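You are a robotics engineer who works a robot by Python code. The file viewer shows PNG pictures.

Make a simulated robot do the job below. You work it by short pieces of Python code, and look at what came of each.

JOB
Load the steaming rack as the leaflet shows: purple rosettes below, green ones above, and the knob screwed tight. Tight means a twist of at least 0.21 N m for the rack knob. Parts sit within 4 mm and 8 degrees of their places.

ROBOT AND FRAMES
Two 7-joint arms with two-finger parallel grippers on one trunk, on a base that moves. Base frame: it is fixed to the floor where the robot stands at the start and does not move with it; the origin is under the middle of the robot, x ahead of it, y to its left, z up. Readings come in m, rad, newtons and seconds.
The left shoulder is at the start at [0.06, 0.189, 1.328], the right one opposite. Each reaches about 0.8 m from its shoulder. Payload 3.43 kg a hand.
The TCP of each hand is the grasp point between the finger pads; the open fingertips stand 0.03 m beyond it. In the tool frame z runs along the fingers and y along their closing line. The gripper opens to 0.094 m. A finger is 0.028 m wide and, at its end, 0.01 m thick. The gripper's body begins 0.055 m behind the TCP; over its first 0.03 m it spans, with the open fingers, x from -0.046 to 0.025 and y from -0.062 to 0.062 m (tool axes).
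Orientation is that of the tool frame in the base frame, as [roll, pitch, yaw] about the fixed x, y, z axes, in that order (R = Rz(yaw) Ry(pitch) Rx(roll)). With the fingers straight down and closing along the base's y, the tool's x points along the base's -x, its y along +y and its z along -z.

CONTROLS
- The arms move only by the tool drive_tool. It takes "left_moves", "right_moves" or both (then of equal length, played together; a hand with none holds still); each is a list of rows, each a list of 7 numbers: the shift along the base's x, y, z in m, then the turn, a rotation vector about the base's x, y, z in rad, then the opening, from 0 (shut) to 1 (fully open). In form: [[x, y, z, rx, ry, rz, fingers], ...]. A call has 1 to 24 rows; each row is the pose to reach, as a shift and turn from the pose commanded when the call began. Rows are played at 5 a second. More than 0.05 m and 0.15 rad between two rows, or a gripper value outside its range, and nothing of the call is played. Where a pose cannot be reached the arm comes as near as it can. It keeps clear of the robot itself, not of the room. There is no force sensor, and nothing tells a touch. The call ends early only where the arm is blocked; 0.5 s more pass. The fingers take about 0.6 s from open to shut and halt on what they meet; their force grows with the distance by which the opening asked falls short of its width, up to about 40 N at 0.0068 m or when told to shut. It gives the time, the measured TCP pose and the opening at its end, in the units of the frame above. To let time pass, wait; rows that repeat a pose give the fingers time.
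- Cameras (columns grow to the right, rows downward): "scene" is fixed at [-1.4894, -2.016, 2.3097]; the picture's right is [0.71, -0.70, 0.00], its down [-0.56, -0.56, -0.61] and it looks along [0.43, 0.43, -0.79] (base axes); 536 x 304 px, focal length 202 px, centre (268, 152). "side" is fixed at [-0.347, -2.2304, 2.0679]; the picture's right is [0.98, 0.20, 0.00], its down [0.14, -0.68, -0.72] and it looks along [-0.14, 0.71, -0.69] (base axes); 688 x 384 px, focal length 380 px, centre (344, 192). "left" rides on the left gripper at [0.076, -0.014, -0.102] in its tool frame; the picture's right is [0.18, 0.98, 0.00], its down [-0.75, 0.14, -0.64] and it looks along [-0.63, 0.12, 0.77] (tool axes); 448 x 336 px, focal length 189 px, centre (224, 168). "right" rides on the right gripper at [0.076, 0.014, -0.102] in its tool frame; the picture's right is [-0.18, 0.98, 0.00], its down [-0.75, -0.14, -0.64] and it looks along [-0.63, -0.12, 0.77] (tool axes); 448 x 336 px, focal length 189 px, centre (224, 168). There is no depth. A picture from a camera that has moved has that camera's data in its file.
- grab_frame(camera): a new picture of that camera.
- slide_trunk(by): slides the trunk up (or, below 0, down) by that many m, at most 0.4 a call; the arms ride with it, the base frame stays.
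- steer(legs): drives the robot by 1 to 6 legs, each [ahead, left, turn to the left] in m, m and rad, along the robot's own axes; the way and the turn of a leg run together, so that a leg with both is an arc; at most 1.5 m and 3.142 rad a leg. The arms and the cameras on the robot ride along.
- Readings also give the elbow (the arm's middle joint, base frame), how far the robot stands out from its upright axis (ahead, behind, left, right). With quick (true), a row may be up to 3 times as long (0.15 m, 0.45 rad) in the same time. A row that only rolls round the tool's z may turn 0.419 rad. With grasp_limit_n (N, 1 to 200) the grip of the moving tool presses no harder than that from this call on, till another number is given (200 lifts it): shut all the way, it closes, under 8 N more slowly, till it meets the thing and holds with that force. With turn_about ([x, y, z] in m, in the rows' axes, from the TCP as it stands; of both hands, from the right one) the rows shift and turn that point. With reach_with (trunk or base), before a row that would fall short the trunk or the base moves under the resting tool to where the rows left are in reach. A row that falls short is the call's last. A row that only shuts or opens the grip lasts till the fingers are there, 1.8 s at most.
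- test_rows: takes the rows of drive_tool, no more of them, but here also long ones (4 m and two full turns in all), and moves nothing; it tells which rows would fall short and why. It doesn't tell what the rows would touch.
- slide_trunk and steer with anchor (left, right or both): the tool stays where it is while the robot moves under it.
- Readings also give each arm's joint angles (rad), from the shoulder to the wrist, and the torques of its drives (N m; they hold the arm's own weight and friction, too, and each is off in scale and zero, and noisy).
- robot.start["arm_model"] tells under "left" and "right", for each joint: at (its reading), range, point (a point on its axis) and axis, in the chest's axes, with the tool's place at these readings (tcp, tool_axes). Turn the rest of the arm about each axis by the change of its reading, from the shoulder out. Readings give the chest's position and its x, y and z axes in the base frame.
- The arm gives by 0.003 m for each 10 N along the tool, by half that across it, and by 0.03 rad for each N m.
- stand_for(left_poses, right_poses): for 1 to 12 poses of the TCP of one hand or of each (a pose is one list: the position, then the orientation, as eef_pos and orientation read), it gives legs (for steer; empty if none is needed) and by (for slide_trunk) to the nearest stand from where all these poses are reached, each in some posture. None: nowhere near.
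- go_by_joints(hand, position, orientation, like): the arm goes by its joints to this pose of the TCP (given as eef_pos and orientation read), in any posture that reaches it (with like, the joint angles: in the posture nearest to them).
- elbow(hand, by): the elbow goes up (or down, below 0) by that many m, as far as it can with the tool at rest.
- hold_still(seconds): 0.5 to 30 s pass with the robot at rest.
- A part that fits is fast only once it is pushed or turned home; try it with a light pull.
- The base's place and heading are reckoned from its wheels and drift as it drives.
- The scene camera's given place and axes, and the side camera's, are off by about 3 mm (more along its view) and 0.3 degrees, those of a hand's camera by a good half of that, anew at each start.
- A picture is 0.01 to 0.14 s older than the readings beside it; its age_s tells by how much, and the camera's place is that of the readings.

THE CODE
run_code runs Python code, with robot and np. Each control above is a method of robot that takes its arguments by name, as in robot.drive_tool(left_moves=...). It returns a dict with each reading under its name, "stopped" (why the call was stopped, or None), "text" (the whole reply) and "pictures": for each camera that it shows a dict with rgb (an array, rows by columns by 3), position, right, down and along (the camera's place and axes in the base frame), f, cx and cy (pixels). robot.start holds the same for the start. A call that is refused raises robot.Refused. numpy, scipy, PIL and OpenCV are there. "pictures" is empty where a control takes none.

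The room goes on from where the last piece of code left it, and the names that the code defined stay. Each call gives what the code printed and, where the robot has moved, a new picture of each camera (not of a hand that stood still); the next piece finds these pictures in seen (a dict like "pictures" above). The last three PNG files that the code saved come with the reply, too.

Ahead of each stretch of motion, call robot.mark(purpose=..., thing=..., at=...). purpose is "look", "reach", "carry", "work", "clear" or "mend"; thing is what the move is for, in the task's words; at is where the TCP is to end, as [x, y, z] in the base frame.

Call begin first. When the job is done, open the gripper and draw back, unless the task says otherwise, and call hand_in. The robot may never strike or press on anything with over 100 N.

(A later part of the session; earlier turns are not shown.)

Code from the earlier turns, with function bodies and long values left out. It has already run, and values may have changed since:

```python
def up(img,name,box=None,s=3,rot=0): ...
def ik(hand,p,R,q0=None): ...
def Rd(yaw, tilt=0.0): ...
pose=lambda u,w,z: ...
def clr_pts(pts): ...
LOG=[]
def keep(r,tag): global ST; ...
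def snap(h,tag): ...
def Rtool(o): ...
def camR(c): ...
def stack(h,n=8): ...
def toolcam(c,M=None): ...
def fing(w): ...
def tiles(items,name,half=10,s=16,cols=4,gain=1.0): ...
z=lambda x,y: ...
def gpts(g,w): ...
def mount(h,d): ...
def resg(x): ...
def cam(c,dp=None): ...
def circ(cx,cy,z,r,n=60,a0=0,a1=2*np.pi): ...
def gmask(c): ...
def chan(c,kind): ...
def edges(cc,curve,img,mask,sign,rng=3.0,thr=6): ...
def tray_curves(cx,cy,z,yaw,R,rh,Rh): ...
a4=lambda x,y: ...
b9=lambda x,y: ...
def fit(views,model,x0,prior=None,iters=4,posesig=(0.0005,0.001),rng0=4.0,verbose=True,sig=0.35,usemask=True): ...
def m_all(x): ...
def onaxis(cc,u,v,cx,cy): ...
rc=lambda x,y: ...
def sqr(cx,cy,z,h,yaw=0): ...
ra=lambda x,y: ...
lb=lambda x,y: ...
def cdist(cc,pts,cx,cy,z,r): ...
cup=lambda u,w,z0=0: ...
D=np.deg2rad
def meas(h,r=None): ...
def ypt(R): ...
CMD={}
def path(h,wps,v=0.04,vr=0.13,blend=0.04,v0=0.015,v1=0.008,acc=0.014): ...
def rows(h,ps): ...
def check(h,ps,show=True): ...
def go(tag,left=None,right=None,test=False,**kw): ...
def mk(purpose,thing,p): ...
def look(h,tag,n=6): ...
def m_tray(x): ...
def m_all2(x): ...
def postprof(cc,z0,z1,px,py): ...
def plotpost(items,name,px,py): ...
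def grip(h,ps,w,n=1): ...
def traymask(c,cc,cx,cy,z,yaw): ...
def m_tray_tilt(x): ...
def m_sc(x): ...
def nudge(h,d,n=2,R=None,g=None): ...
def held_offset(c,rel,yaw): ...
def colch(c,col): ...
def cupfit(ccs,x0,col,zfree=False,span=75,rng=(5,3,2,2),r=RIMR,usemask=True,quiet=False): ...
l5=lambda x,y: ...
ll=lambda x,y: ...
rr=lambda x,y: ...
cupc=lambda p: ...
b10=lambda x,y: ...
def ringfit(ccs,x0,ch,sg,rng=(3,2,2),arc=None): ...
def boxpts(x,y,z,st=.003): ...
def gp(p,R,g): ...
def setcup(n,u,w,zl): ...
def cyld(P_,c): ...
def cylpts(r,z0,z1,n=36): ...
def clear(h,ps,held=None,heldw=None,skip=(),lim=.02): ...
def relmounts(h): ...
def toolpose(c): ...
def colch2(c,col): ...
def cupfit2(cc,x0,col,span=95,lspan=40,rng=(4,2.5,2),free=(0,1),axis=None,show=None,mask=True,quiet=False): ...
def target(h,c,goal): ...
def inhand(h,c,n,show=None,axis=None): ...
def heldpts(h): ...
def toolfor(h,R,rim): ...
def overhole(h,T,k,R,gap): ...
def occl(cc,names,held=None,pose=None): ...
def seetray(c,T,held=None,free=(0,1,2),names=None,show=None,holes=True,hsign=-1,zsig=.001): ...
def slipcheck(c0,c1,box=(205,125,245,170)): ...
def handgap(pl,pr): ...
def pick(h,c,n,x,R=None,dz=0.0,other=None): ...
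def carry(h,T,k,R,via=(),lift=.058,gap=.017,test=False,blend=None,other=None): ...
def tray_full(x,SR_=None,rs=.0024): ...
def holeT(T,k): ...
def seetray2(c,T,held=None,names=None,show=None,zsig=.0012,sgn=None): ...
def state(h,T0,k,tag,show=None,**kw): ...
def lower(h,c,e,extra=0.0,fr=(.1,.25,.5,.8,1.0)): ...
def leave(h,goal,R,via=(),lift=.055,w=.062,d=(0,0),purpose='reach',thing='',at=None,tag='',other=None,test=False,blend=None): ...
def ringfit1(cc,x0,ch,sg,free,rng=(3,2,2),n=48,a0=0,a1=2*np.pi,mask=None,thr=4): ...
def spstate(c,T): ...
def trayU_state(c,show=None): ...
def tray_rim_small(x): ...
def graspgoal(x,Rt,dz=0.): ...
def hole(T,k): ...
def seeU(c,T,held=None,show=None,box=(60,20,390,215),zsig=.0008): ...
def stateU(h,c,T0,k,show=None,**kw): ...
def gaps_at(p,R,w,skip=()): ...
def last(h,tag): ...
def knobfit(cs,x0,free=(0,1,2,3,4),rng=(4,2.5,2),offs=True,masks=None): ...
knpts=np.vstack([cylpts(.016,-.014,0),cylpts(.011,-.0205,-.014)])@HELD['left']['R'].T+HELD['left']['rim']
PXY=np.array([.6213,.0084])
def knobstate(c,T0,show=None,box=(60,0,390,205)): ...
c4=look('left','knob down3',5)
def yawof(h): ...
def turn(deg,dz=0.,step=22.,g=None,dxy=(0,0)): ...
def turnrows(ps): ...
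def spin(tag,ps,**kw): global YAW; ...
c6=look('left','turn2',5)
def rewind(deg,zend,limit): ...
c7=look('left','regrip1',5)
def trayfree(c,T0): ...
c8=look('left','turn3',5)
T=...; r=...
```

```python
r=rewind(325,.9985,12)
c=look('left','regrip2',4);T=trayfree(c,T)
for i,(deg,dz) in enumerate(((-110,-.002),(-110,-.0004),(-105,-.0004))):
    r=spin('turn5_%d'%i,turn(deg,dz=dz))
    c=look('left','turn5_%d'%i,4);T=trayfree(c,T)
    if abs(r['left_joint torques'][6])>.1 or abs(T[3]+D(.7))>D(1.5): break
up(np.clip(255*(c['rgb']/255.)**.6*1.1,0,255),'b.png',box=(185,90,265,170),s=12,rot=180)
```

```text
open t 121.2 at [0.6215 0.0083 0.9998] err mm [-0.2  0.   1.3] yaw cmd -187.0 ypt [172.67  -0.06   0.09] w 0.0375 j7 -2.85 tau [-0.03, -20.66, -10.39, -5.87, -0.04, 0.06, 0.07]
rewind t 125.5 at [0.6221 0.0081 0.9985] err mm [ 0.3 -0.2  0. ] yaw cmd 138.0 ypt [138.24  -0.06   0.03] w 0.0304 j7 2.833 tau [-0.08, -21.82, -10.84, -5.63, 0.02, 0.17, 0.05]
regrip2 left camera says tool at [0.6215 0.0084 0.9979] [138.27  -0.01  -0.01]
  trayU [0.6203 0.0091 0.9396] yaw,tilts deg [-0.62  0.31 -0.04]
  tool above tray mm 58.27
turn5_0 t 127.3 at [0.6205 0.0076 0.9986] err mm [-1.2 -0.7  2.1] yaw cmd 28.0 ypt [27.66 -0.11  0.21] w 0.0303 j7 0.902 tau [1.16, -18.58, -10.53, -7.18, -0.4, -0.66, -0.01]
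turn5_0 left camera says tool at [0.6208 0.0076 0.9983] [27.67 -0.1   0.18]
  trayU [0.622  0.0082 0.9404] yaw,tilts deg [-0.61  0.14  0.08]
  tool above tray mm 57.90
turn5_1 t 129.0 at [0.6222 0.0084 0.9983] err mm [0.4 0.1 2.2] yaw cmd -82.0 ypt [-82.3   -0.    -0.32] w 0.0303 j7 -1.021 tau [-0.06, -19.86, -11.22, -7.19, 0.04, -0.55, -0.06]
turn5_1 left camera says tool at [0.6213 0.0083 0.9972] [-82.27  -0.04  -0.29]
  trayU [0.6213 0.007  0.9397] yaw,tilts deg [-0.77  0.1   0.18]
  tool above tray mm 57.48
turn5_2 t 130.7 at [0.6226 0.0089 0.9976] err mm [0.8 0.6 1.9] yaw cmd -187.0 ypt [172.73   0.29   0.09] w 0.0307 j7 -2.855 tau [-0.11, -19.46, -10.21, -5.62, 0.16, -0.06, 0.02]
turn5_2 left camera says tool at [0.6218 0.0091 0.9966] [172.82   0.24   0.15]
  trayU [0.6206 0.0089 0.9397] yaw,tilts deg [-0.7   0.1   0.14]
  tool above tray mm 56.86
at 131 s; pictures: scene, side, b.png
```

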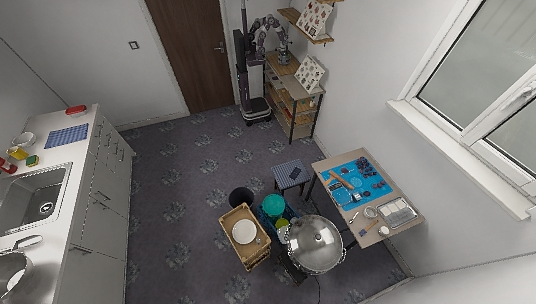

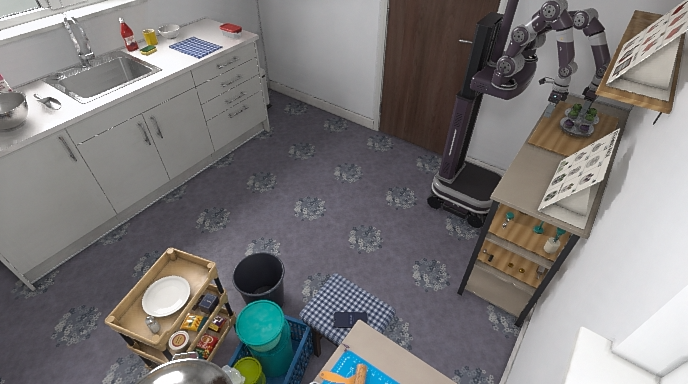

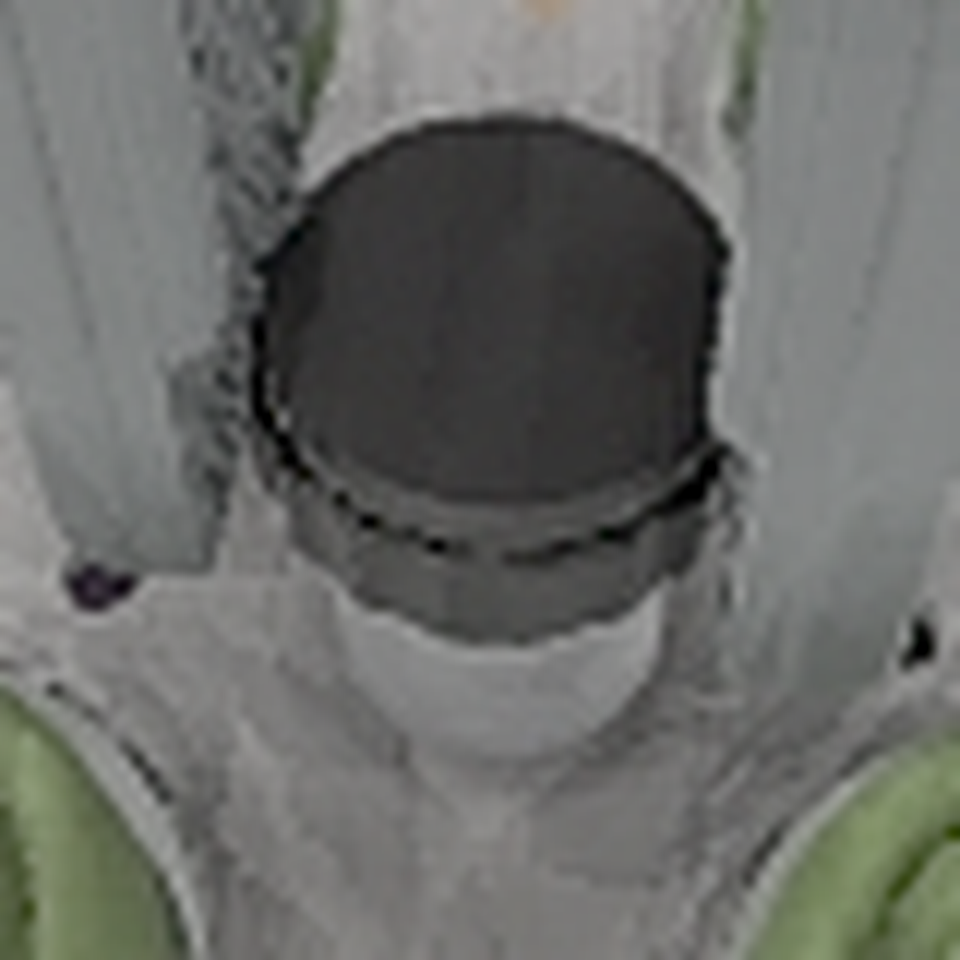

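```python
r=rewind(325,.9975,12)
c=look('left','regrip3',4);T=trayfree(c,T)
for i,(deg,dz) in enumerate(((-65,-.0022),(-65,-.0003),(-65,-.0003),(-65,-.0003),(-65,-.0003))):
    r=spin('turn6_%d'%i,turn(deg,dz=dz))
    c=look('left','turn6_%d'%i,4);T=trayfree(c,T)
    if abs(r['left_joint torques'][6])>.1 or abs(T[3]+D(.7))>D(1.5): break
up(np.clip(255*(c['rgb']/255.)**.6*1.1,0,255),'b.png',box=(185,90,265,170),s=12,rot=180)
```

```text
open t 131.3 at [0.6202 0.009  0.9985] err mm [-1.5  0.7  1. ] yaw cmd -187.0 ypt [173.02   0.06   0.03] w 0.0377 j7 -2.847 tau [0.1, -19.92, -10.76, -6.02, 0.05, 0.16, -0.03]
rewind t 135.8 at [0.6217 0.0073 0.9979] err mm [-0.1 -1.   0.4] yaw cmd 138.0 ypt [138.01  -0.    -0.03] w 0.0313 j7 2.831 tau [0.17, -21.61, -10.77, -5.84, 0.22, -0.07, -0.03]
regrip3 left camera says tool at [0.621  0.0087 0.9971] [137.98   0.02  -0.03]
  trayU [0.6204 0.0089 0.9397] yaw,tilts deg [-0.78  0.17 -0.22]
  tool above tray mm 57.46
turn6_0 t 137.2 at [0.6216 0.0071 0.9977] err mm [-0.1 -1.2  2.4] yaw cmd 73.0 ypt [72.98  0.29 -0.03] w 0.0313 j7 1.7 tau [-0.39, -17.98, -9.32, -5.71, 0.16, -0.3, 0.02]
turn6_0 left camera says tool at [0.6212 0.0081 0.9975] [73.04  0.27 -0.03]
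  trayU [0.6215 0.0087 0.94  ] yaw,tilts deg [-0.61  0.03  0.1 ]
  tool above tray mm 57.46
turn6_1 t 138.6 at [0.6215 0.0072 0.9975] err mm [-0.3 -1.1  2.5] yaw cmd 8.0 ypt [7.99 0.11 0.09] w 0.0313 j7 0.562 tau [-0.63, -17.56, -9.44, -5.34, 0.14, -0.21, 0.02]
turn6_1 left camera says tool at [0.621  0.0074 0.9972] [7.91 0.16 0.07]
  trayU [0.6217 0.0076 0.94  ] yaw,tilts deg [-0.66 -0.03  0.5 ]
  tool above tray mm 57.20
turn6_2 t 140.0 at [0.6213 0.0079 0.9971] err mm [-0.5 -0.4  2.4] yaw cmd -57.0 ypt [-57.32  -0.06  -0.15] w 0.0313 j7 -0.581 tau [-0.15, -18.58, -10.15, -6.57, -0.02, -0.57, 0.0]
turn6_2 left camera says tool at [0.6208 0.0082 0.9966] [-57.29  -0.06  -0.09]
  trayU [0.6211 0.0076 0.9399] yaw,tilts deg [-0.83 -0.08  0.19]
  tool above tray mm 56.71
turn6_3 t 141.5 at [0.62   0.0079 0.9956] err mm [-1.8 -0.4  1.2] yaw cmd -122.0 ypt [-122.18    0.06   -0.09] w 0.0313 j7 -1.712 tau [-0.64, -18.15, -9.7, -5.39, 0.01, -0.28, -0.06]
turn6_3 left camera says tool at [0.6199 0.0085 0.9954] [-122.16    0.06   -0.02]
  trayU [0.6196 0.0078 0.9388] yaw,tilts deg [-0.71  0.11  0.19]
  tool above tray mm 56.61
turn6_4 t 142.8 at [0.62   0.0078 0.9953] err mm [-1.8 -0.5  1.2] yaw cmd -187.0 ypt [173.02   0.23  -0.26] w 0.0313 j7 -2.84 tau [-0.51, -18.72, -10.41, -7.1, 0.09, -0.7, -0.01]
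turn6_4 left camera says tool at [0.6206 0.0089 0.9956] [173.     0.22  -0.29]
  trayU [0.62   0.009  0.9394] yaw,tilts deg [-0.79  0.2   0.3 ]
  tool above tray mm 56.18
at 143 s; pictures: scene, side, b.png
```

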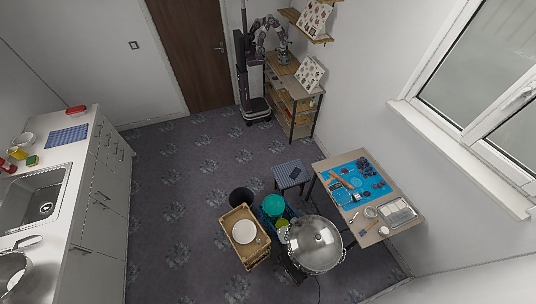

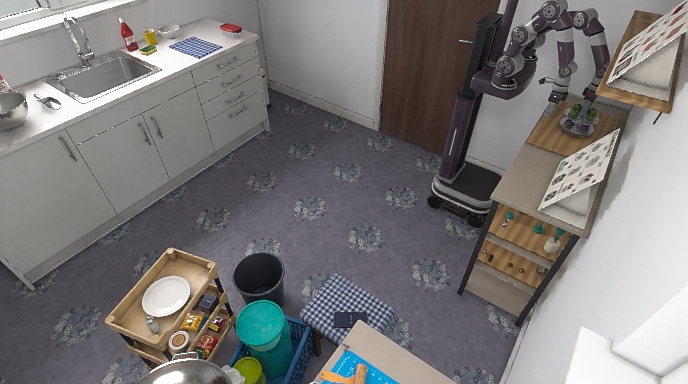

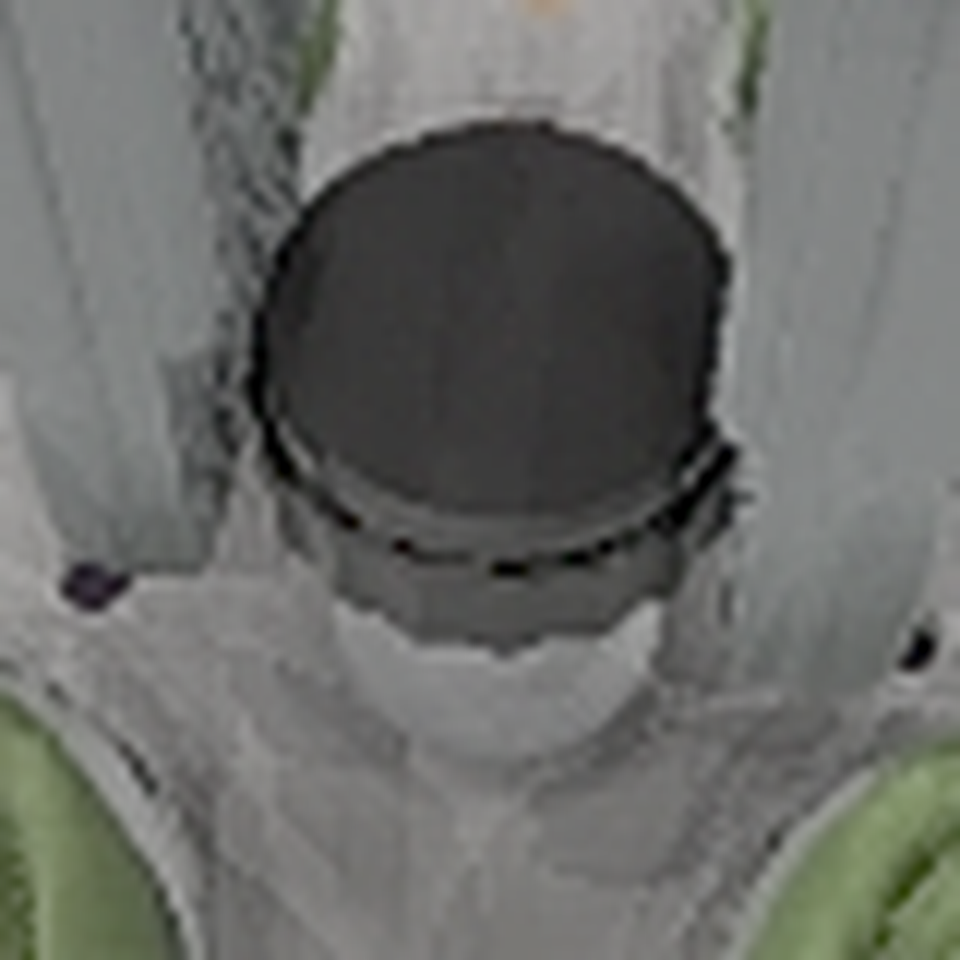

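```python
c=look('left','s4b',6)
T=trayfree(c,T)
from PIL import Image
Image.fromarray(c['rgb']).resize((1344,1008),Image.LANCZOS).rotate(180).save('l.png')
cr=look('right','s4r',6)
Image.fromarray(cr['rgb']).resize((1344,1008),Image.LANCZOS).rotate(180).save('r.png')
cs=np.mean([robot.grab_frame(camera='side')['pictures']['side']['rgb'].astype(float) for i in range(6)],0).astype(np.uint8)
Image.fromarray(cs).resize((1376,768),Image.LANCZOS).save('s.png')
print([ (l[0] if isinstance(l,tuple) else l) for l in LOG[-3:]] if not isinstance(LOG,dict) else list(LOG.keys())[-20:])
```

```text
s4b left camera says tool at [0.6206 0.0089 0.9956] [173.     0.22  -0.29]
  trayU [0.62   0.009  0.9394] yaw,tilts deg [-0.79  0.21  0.31]
  tool above tray mm 56.17
s4r right camera says tool at [ 0.4785 -0.2391  1.0602] [ 0.08 -0.06 -0.  ]
[{'position': array([ 0.643 , -0.2754,  1.0979]), 'right': array([-0.3538, -0.9353, -0.0059]), 'down': array([-0.7172,  0.2671,  0.6436]), 'along': array([-0.6004,  0.232 , -0.7652]), 'f': 189.4, 'cx': 224.0, 'cy': 168.0, 'age_s': 0.041, 'rgb': array([[[121,  97,  70],
        [121,  96,  70],
        [121,  96,  70],
        ...,
        [127,  96,  63],
        [128,  97,  63],
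        [128,  97,  64]],

       [[122,  97,  71],
        [122,  98,  72],
        [121,  97,  70],
        ...,
        [127,  97,  63],
        [128,  98,  64],
        [128,  97,  63]],

       [[122,  97,  71],
        [122,  97,  71],
        [121,  96,  70],
        ...,
        [128,  98,  64],
        [127,  98,  64],
        [128,  98,  64]],

       ...,

       [[ 60,  53,  56],
        [ 59,  52,  56],
        [ 58,  52,  56],
        ...,
        [ 72,  72,  70],
        [ 74,  74,  72],
        [ 74,  73,  72]],

       [[ 60,  53,  56],
        [ 59,  52,  56],
        [ 58,  51,  54],
        ...,
        [ 73,  73,  72],
        [ 72,  72,  70],
        [ 70,  70,  68]],

       [[ 60,  54,  56],
        [ 60,  53,  56],
        [ 59,  52,  56],
        ...,
        [ 66,  67,  65],
        [ 71,  72,  70],
        [ 75,  74,  73]]], shape=(336, 448, 3), dtype=uint8), 'hand': 'left', 'tag': 'turn6_4', 'tcp': array([ 0.5683, -0.248 ,  0.9953]), 'ori': array([-3.137,  0.004, -0.546]), 'w': 0.0313, 'extra': array([[False, False, False, ..., False, False, False],
       [False, False, False, ..., False, False, False],
       [False, False, False, ..., False, False, False],
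       ...,
       [False, False, False, ..., False, False, False],
       [False, False, False, ..., False, False, False],
       [False, False, False, ..., False, False, False]], shape=(336, 448))}, {'position': array([ 0.643 , -0.2754,  1.0979]), 'right': array([-0.3538, -0.9353, -0.0059]), 'down': array([-0.7172,  0.2671,  0.6436]), 'along': array([-0.6004,  0.232 , -0.7652]), 'f': 189.4, 'cx': 224.0, 'cy': 168.0, 'age_s': 0.041, 'rgb': array([[[119,  95,  70],
        [119,  95,  70],
        [118,  94,  69],
        ...,
        [125,  95,  62],
        [124,  95,  62],
        [124,  95,  62]],

       [[119,  95,  69],
        [120,  95,  70],
        [118,  94,  68],
        ...,
        [125,  96,  62],
        [126,  96,  62],
        [125,  96,  63]],

       [[119,  96,  69],
        [119,  95,  69],
        [119,  94,  68],
        ...,
        [125,  96,  62],
        [126,  96,  63],
        [125,  96,  63]],

       ...,

       [[ 58,  52,  55],
        [ 57,  51,  54],
        [ 58,  52,  55],
        ...,
        [ 71,  70,  69],
        [ 72,  72,  70],
        [ 72,  71,  70]],

       [[ 58,  52,  54],
        [ 58,  52,  55],
        [ 57,  51,  54],
        ...,
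        [ 71,  71,  70],
        [ 71,  71,  70],
        [ 69,  68,  67]],

       [[ 58,  52,  55],
        [ 58,  51,  54],
        [ 57,  51,  54],
        ...,
        [ 65,  66,  64],
        [ 70,  70,  69],
        [ 73,  72,  72]]], shape=(336, 448, 3), dtype=uint8), 'hand': 'left', 'tag': 's4b', 'tcp': array([ 0.5683, -0.248 ,  0.9953]), 'ori': array([-3.137,  0.004, -0.546]), 'w': 0.0313, 'extra': array([[False, False, False, ..., False, False, False],
       [False, False, False, ..., False, False, False],
       [False, False, False, ..., False, False, False],
       ...,
       [False, False, False, ..., False, False, False],
       [False, False, False, ..., False, False, False],
       [False, False, False, ..., False, False, False]], shape=(336, 448))}, {'position': array([ 0.2732, -0.3708,  1.1627]), 'right': array([0.5711, 0.8209, 0.0003]), 'down': array([ 0.63  , -0.4385,  0.6409]), 'along': array([ 0.5262, -0.3658, -0.7677]), 'f': 189.4, 'cx': 224.0, 'cy': 168.0, 'age_s': 0.041, 'rgb': array([[[ 98,  98, 114],
        [ 98,  99, 115],
        [ 98,  99, 116],
        ...,
        [124,  98,  74],
        [120,  94,  70],
        [123,  97,  71]],

       [[100, 100, 116],
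        [ 98,  99, 115],
        [ 98, 100, 116],
        ...,
        [134, 106,  80],
        [133, 106,  79],
        [137, 109,  82]],

       [[101, 103, 118],
        [ 97,  98, 114],
        [ 98, 100, 116],
        ...,
        [138, 111,  83],
        [135, 108,  80],
        [135, 107,  79]],

       ...,

       [[244, 239, 243],
        [244, 239, 243],
        [244, 238, 242],
        ...,
        [143, 139, 143],
        [143, 139, 143],
        [143, 138, 143]],

       [[244, 239, 243],
        [244, 238, 243],
        [244, 239, 243],
        ...,
        [143, 140, 144],
        [143, 139, 144],
        [143, 139, 143]],

       [[244, 238, 242],
        [244, 238, 242],
        [244, 239, 242],
        ...,
        [144, 140, 144],
        [144, 140, 144],
        [144, 140, 144]]], shape=(336, 448, 3), dtype=uint8), 'hand': 'right', 'tag': 's4r', 'tcp': array([ 0.338 , -0.4149,  1.06  ]), 'ori': array([-3.141, -0.001,  2.719]), 'w': 0.062}]
at 143 s; pictures: l.png, r.png, s.png
```

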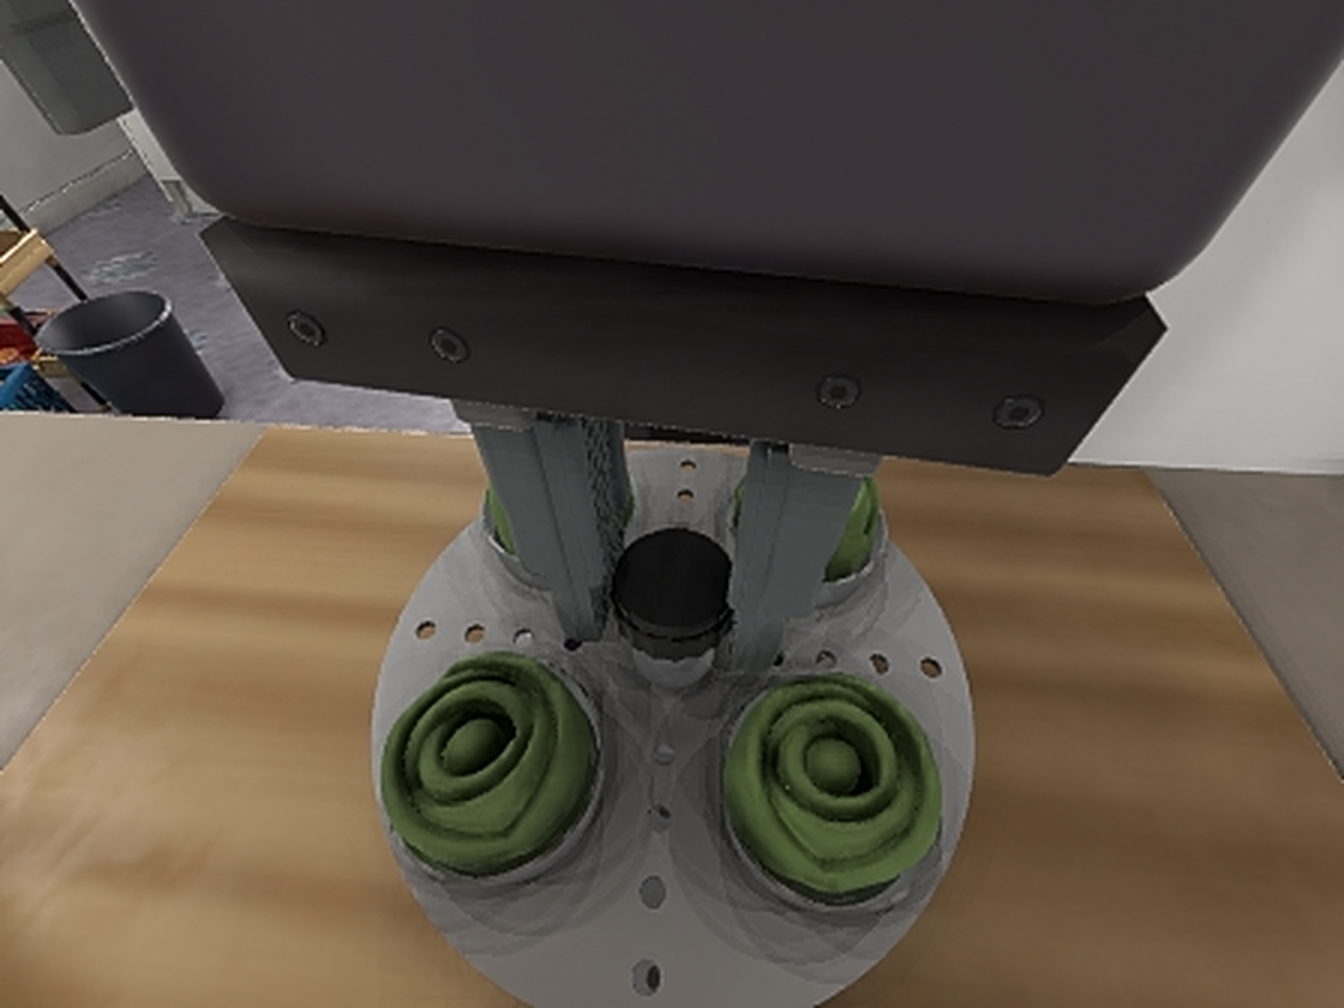

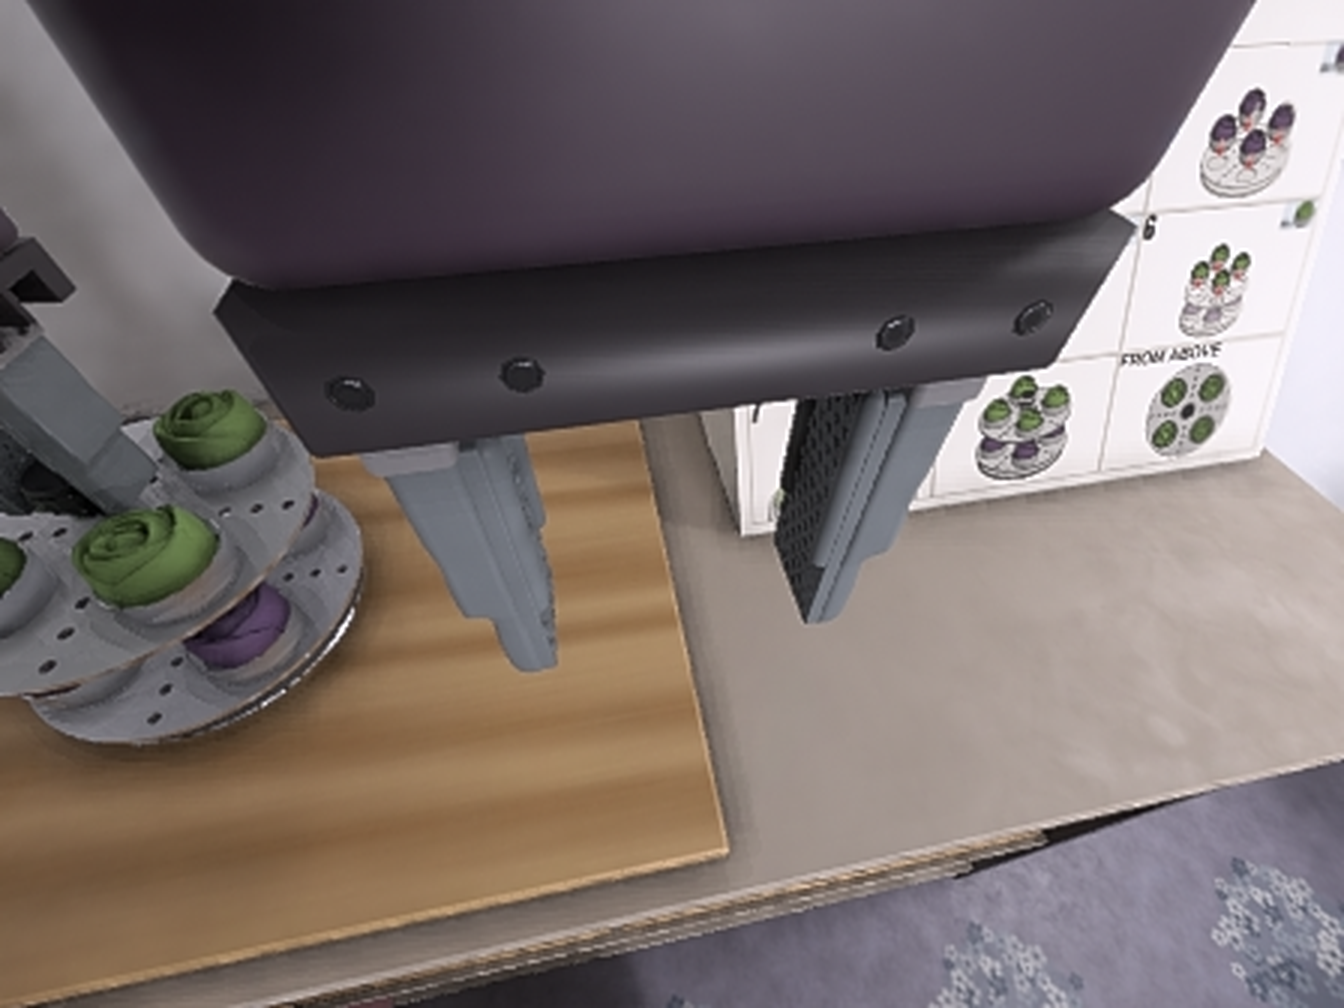

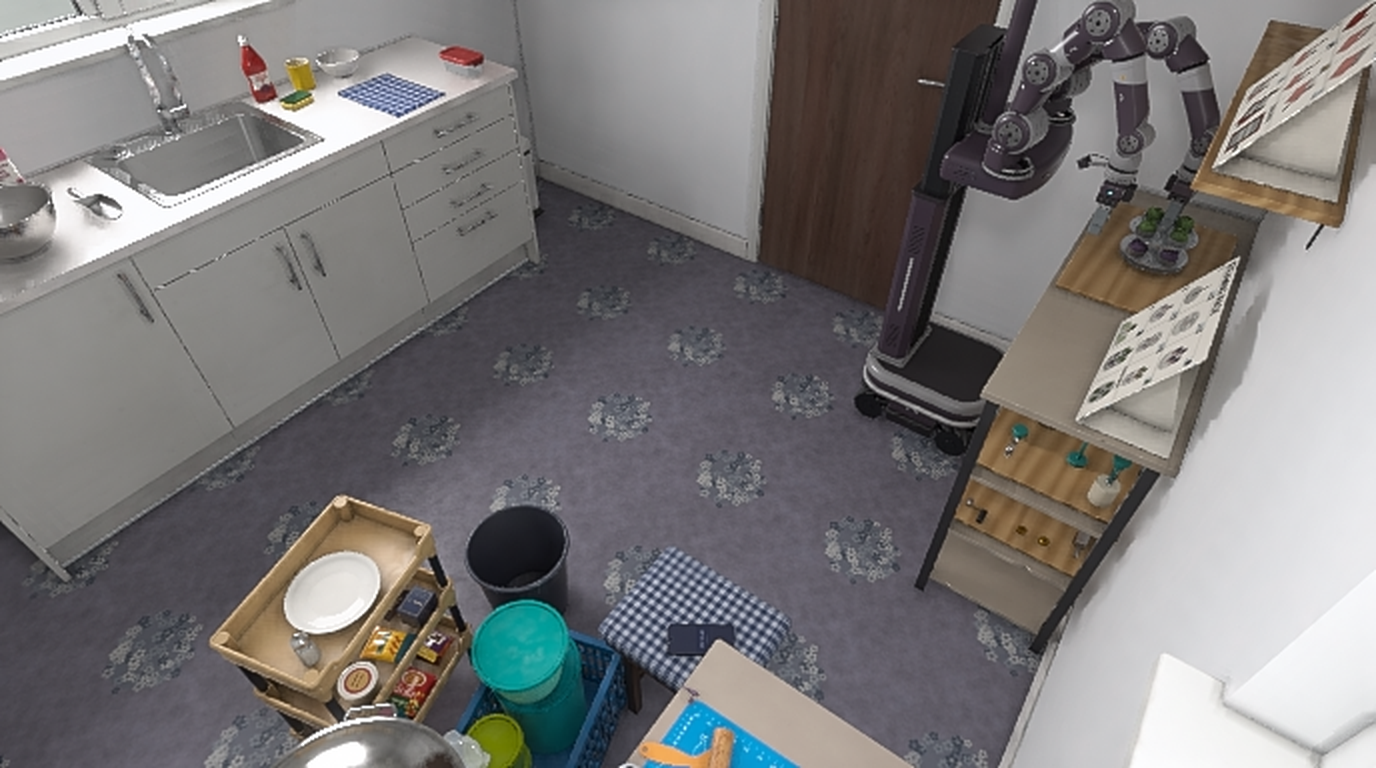

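```python
mk('work','rack knob',(0.6218,0.0083,0.9945))
r=rewind(325,0.9965,12)
c=look('left','s5_0',4);T=trayfree(c,T);y0=T[3]
for i in range(5):
    r=spin('s5_%d'%(i+1),turn(-65,dz=-.002 if i==0 else -.0003))
    c=look('left','s5_%d'%(i+1),4);T=trayfree(c,T)
    if abs(r['left_joint torques'][6])>0.1 or abs(T[3]-y0)>D(1.5): print('resistance');break
```

```text
open t 143.5 at [0.6209 0.0078 0.9978] err mm [-0.9 -0.5  1.3] yaw cmd -187.0 ypt [173.07   0.46   0.21] w 0.037 j7 -2.854 tau [0.16, -20.48, -10.6, -5.94, 0.05, 0.12, 0.04]
rewind t 147.8 at [0.6213 0.0078 0.9979] err mm [-0.4 -0.5  1.4] yaw cmd 138.0 ypt [138.24  -0.11   0.21] w 0.0314 j7 2.829 tau [1.31, -19.86, -9.68, -4.85, -0.57, 0.0, 0.07]
s5_0 left camera says tool at [0.6214 0.0091 0.9971] [138.23  -0.03   0.19]
  trayU [0.6202 0.0095 0.9395] yaw,tilts deg [-0.81  0.13  0.07]
  tool above tray mm 57.57
s5_1 t 149.2 at [0.6209 0.0076 0.9977] err mm [-0.9 -0.7  3.2] yaw cmd 73.0 ypt [73.21 -0.11  0.09] w 0.0313 j7 1.696 tau [0.92, -16.75, -8.62, -4.8, -0.28, -0.25, -0.03]
s5_1 left camera says tool at [0.6208 0.0081 0.9973] [73.22 -0.02  0.08]
  trayU [0.621  0.009  0.9398] yaw,tilts deg [-0.68 -0.06  0.08]
  tool above tray mm 57.50
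s5_2 t 150.5 at [0.6215 0.0081 0.9962] err mm [-0.2 -0.2  2. ] yaw cmd 8.0 ypt [ 7.88 -0.11 -0.03] w 0.0308 j7 0.557 tau [-0.41, -17.84, -8.96, -4.29, -0.16, 0.57, 0.04]
s5_2 left camera says tool at [0.6215 0.0088 0.9959] [ 7.89 -0.09 -0.01]
  trayU [0.6212 0.0087 0.9401] yaw,tilts deg [-0.85 -0.1   0.26]
  tool above tray mm 55.83
s5_3 t 151.9 at [0.6207 0.0072 0.9938] err mm [-1.  -1.1 -0.1] yaw cmd -57.0 ypt [-57.21   0.06   0.15] w 0.0309 j7 -0.572 tau [-0.44, -18.86, -9.93, -5.07, -0.06, 0.3, -0.03]
s5_3 left camera says tool at [0.6203 0.0077 0.994 ] [-57.2    0.09   0.2 ]
  trayU [0.6204 0.0077 0.9394] yaw,tilts deg [-1.27 -0.06  0.09]
  tool above tray mm 54.51
s5_4 t 153.2 at [0.621  0.0076 0.9945] err mm [-0.8 -0.7  0.9] yaw cmd -122.0 ypt [-121.9    -0.      0.03] w 0.031 j7 -1.707 tau [1.59, -20.57, -11.02, -6.45, -0.37, 0.03, 0.04]
s5_4 left camera says tool at [0.6198 0.0086 0.9946] [-121.87   -0.01    0.04]
  trayU [0.6196 0.0079 0.9395] yaw,tilts deg [-1.53  0.22  0.15]
  tool above tray mm 55.13
s5_5 t 154.6 at [0.6198 0.008  0.9949] err mm [-1.9 -0.3  1.6] yaw cmd -187.0 ypt [173.02  -0.    -0.09] w 0.0312 j7 -2.84 tau [0.34, -20.09, -11.09, -6.01, 0.08, 0.12, -0.03]
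s5_5 left camera says tool at [0.6201 0.0089 0.9941] [173.03  -0.06  -0.05]
  trayU [0.6198 0.0088 0.9401] yaw,tilts deg [-2.    0.08  0.42]
  tool above tray mm 54.07
at 155 s; pictures: scene, side
```

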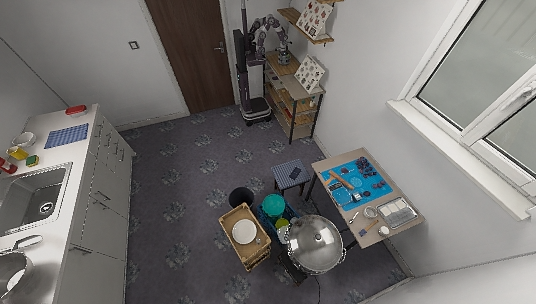

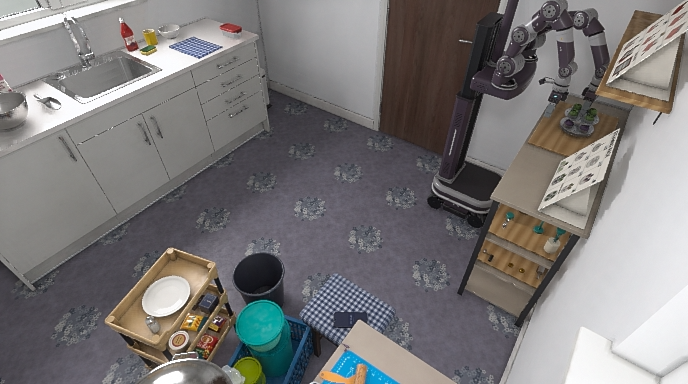

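```python
c5=look('left','s5b',8)
c4=[l for l in LOG if l.get('tag')=='s4b'][-1]
def crop(c,box=(110,20,340,200),s=5):
    return Image.fromarray(c['rgb']).crop(box).resize(((box[2]-box[0])*s,(box[3]-box[1])*s),Image.LANCZOS).rotate(180)
a,b=crop(c4),crop(c5)
im=Image.new('RGB',(a.width,a.height*2));im.paste(a,(0,0));im.paste(b,(0,a.height));im.save('cmp.png')
def gam(im,g=.5): return Image.fromarray((255*(np.asarray(im)/255.)**g).astype(np.uint8))
a,b=crop(c4,(190,95,260,170),10),crop(c5,(190,95,260,170),10)
im=Image.new('RGB',(a.width*2,a.height));im.paste(gam(a),(0,0));im.paste(gam(b),(a.width,0));im.save('cmp2.png')
cr5=look('right','s5r',8);cr4=[l for l in LOG if l.get('tag')=='s4r'][-1]
a,b=crop(cr4,(318,80,448,240),6),crop(cr5,(318,80,448,240),6)
im=Image.new('RGB',(a.width*2,a.height));im.paste(a,(0,0));im.paste(b,(a.width,0));im.save('cmp3.png')
print([robot.grab_frame(camera='left').get('left_joint torques') for i in range(3)])
```

```text
s5b left camera says tool at [0.6201 0.0089 0.9941] [173.03  -0.06  -0.05]
s5r right camera says tool at [ 0.4799 -0.2393  1.0603] [ 0.03 -0.04  0.1 ]
[None, None, None]
at 155 s; pictures: cmp.png, cmp2.png, cmp3.png
```

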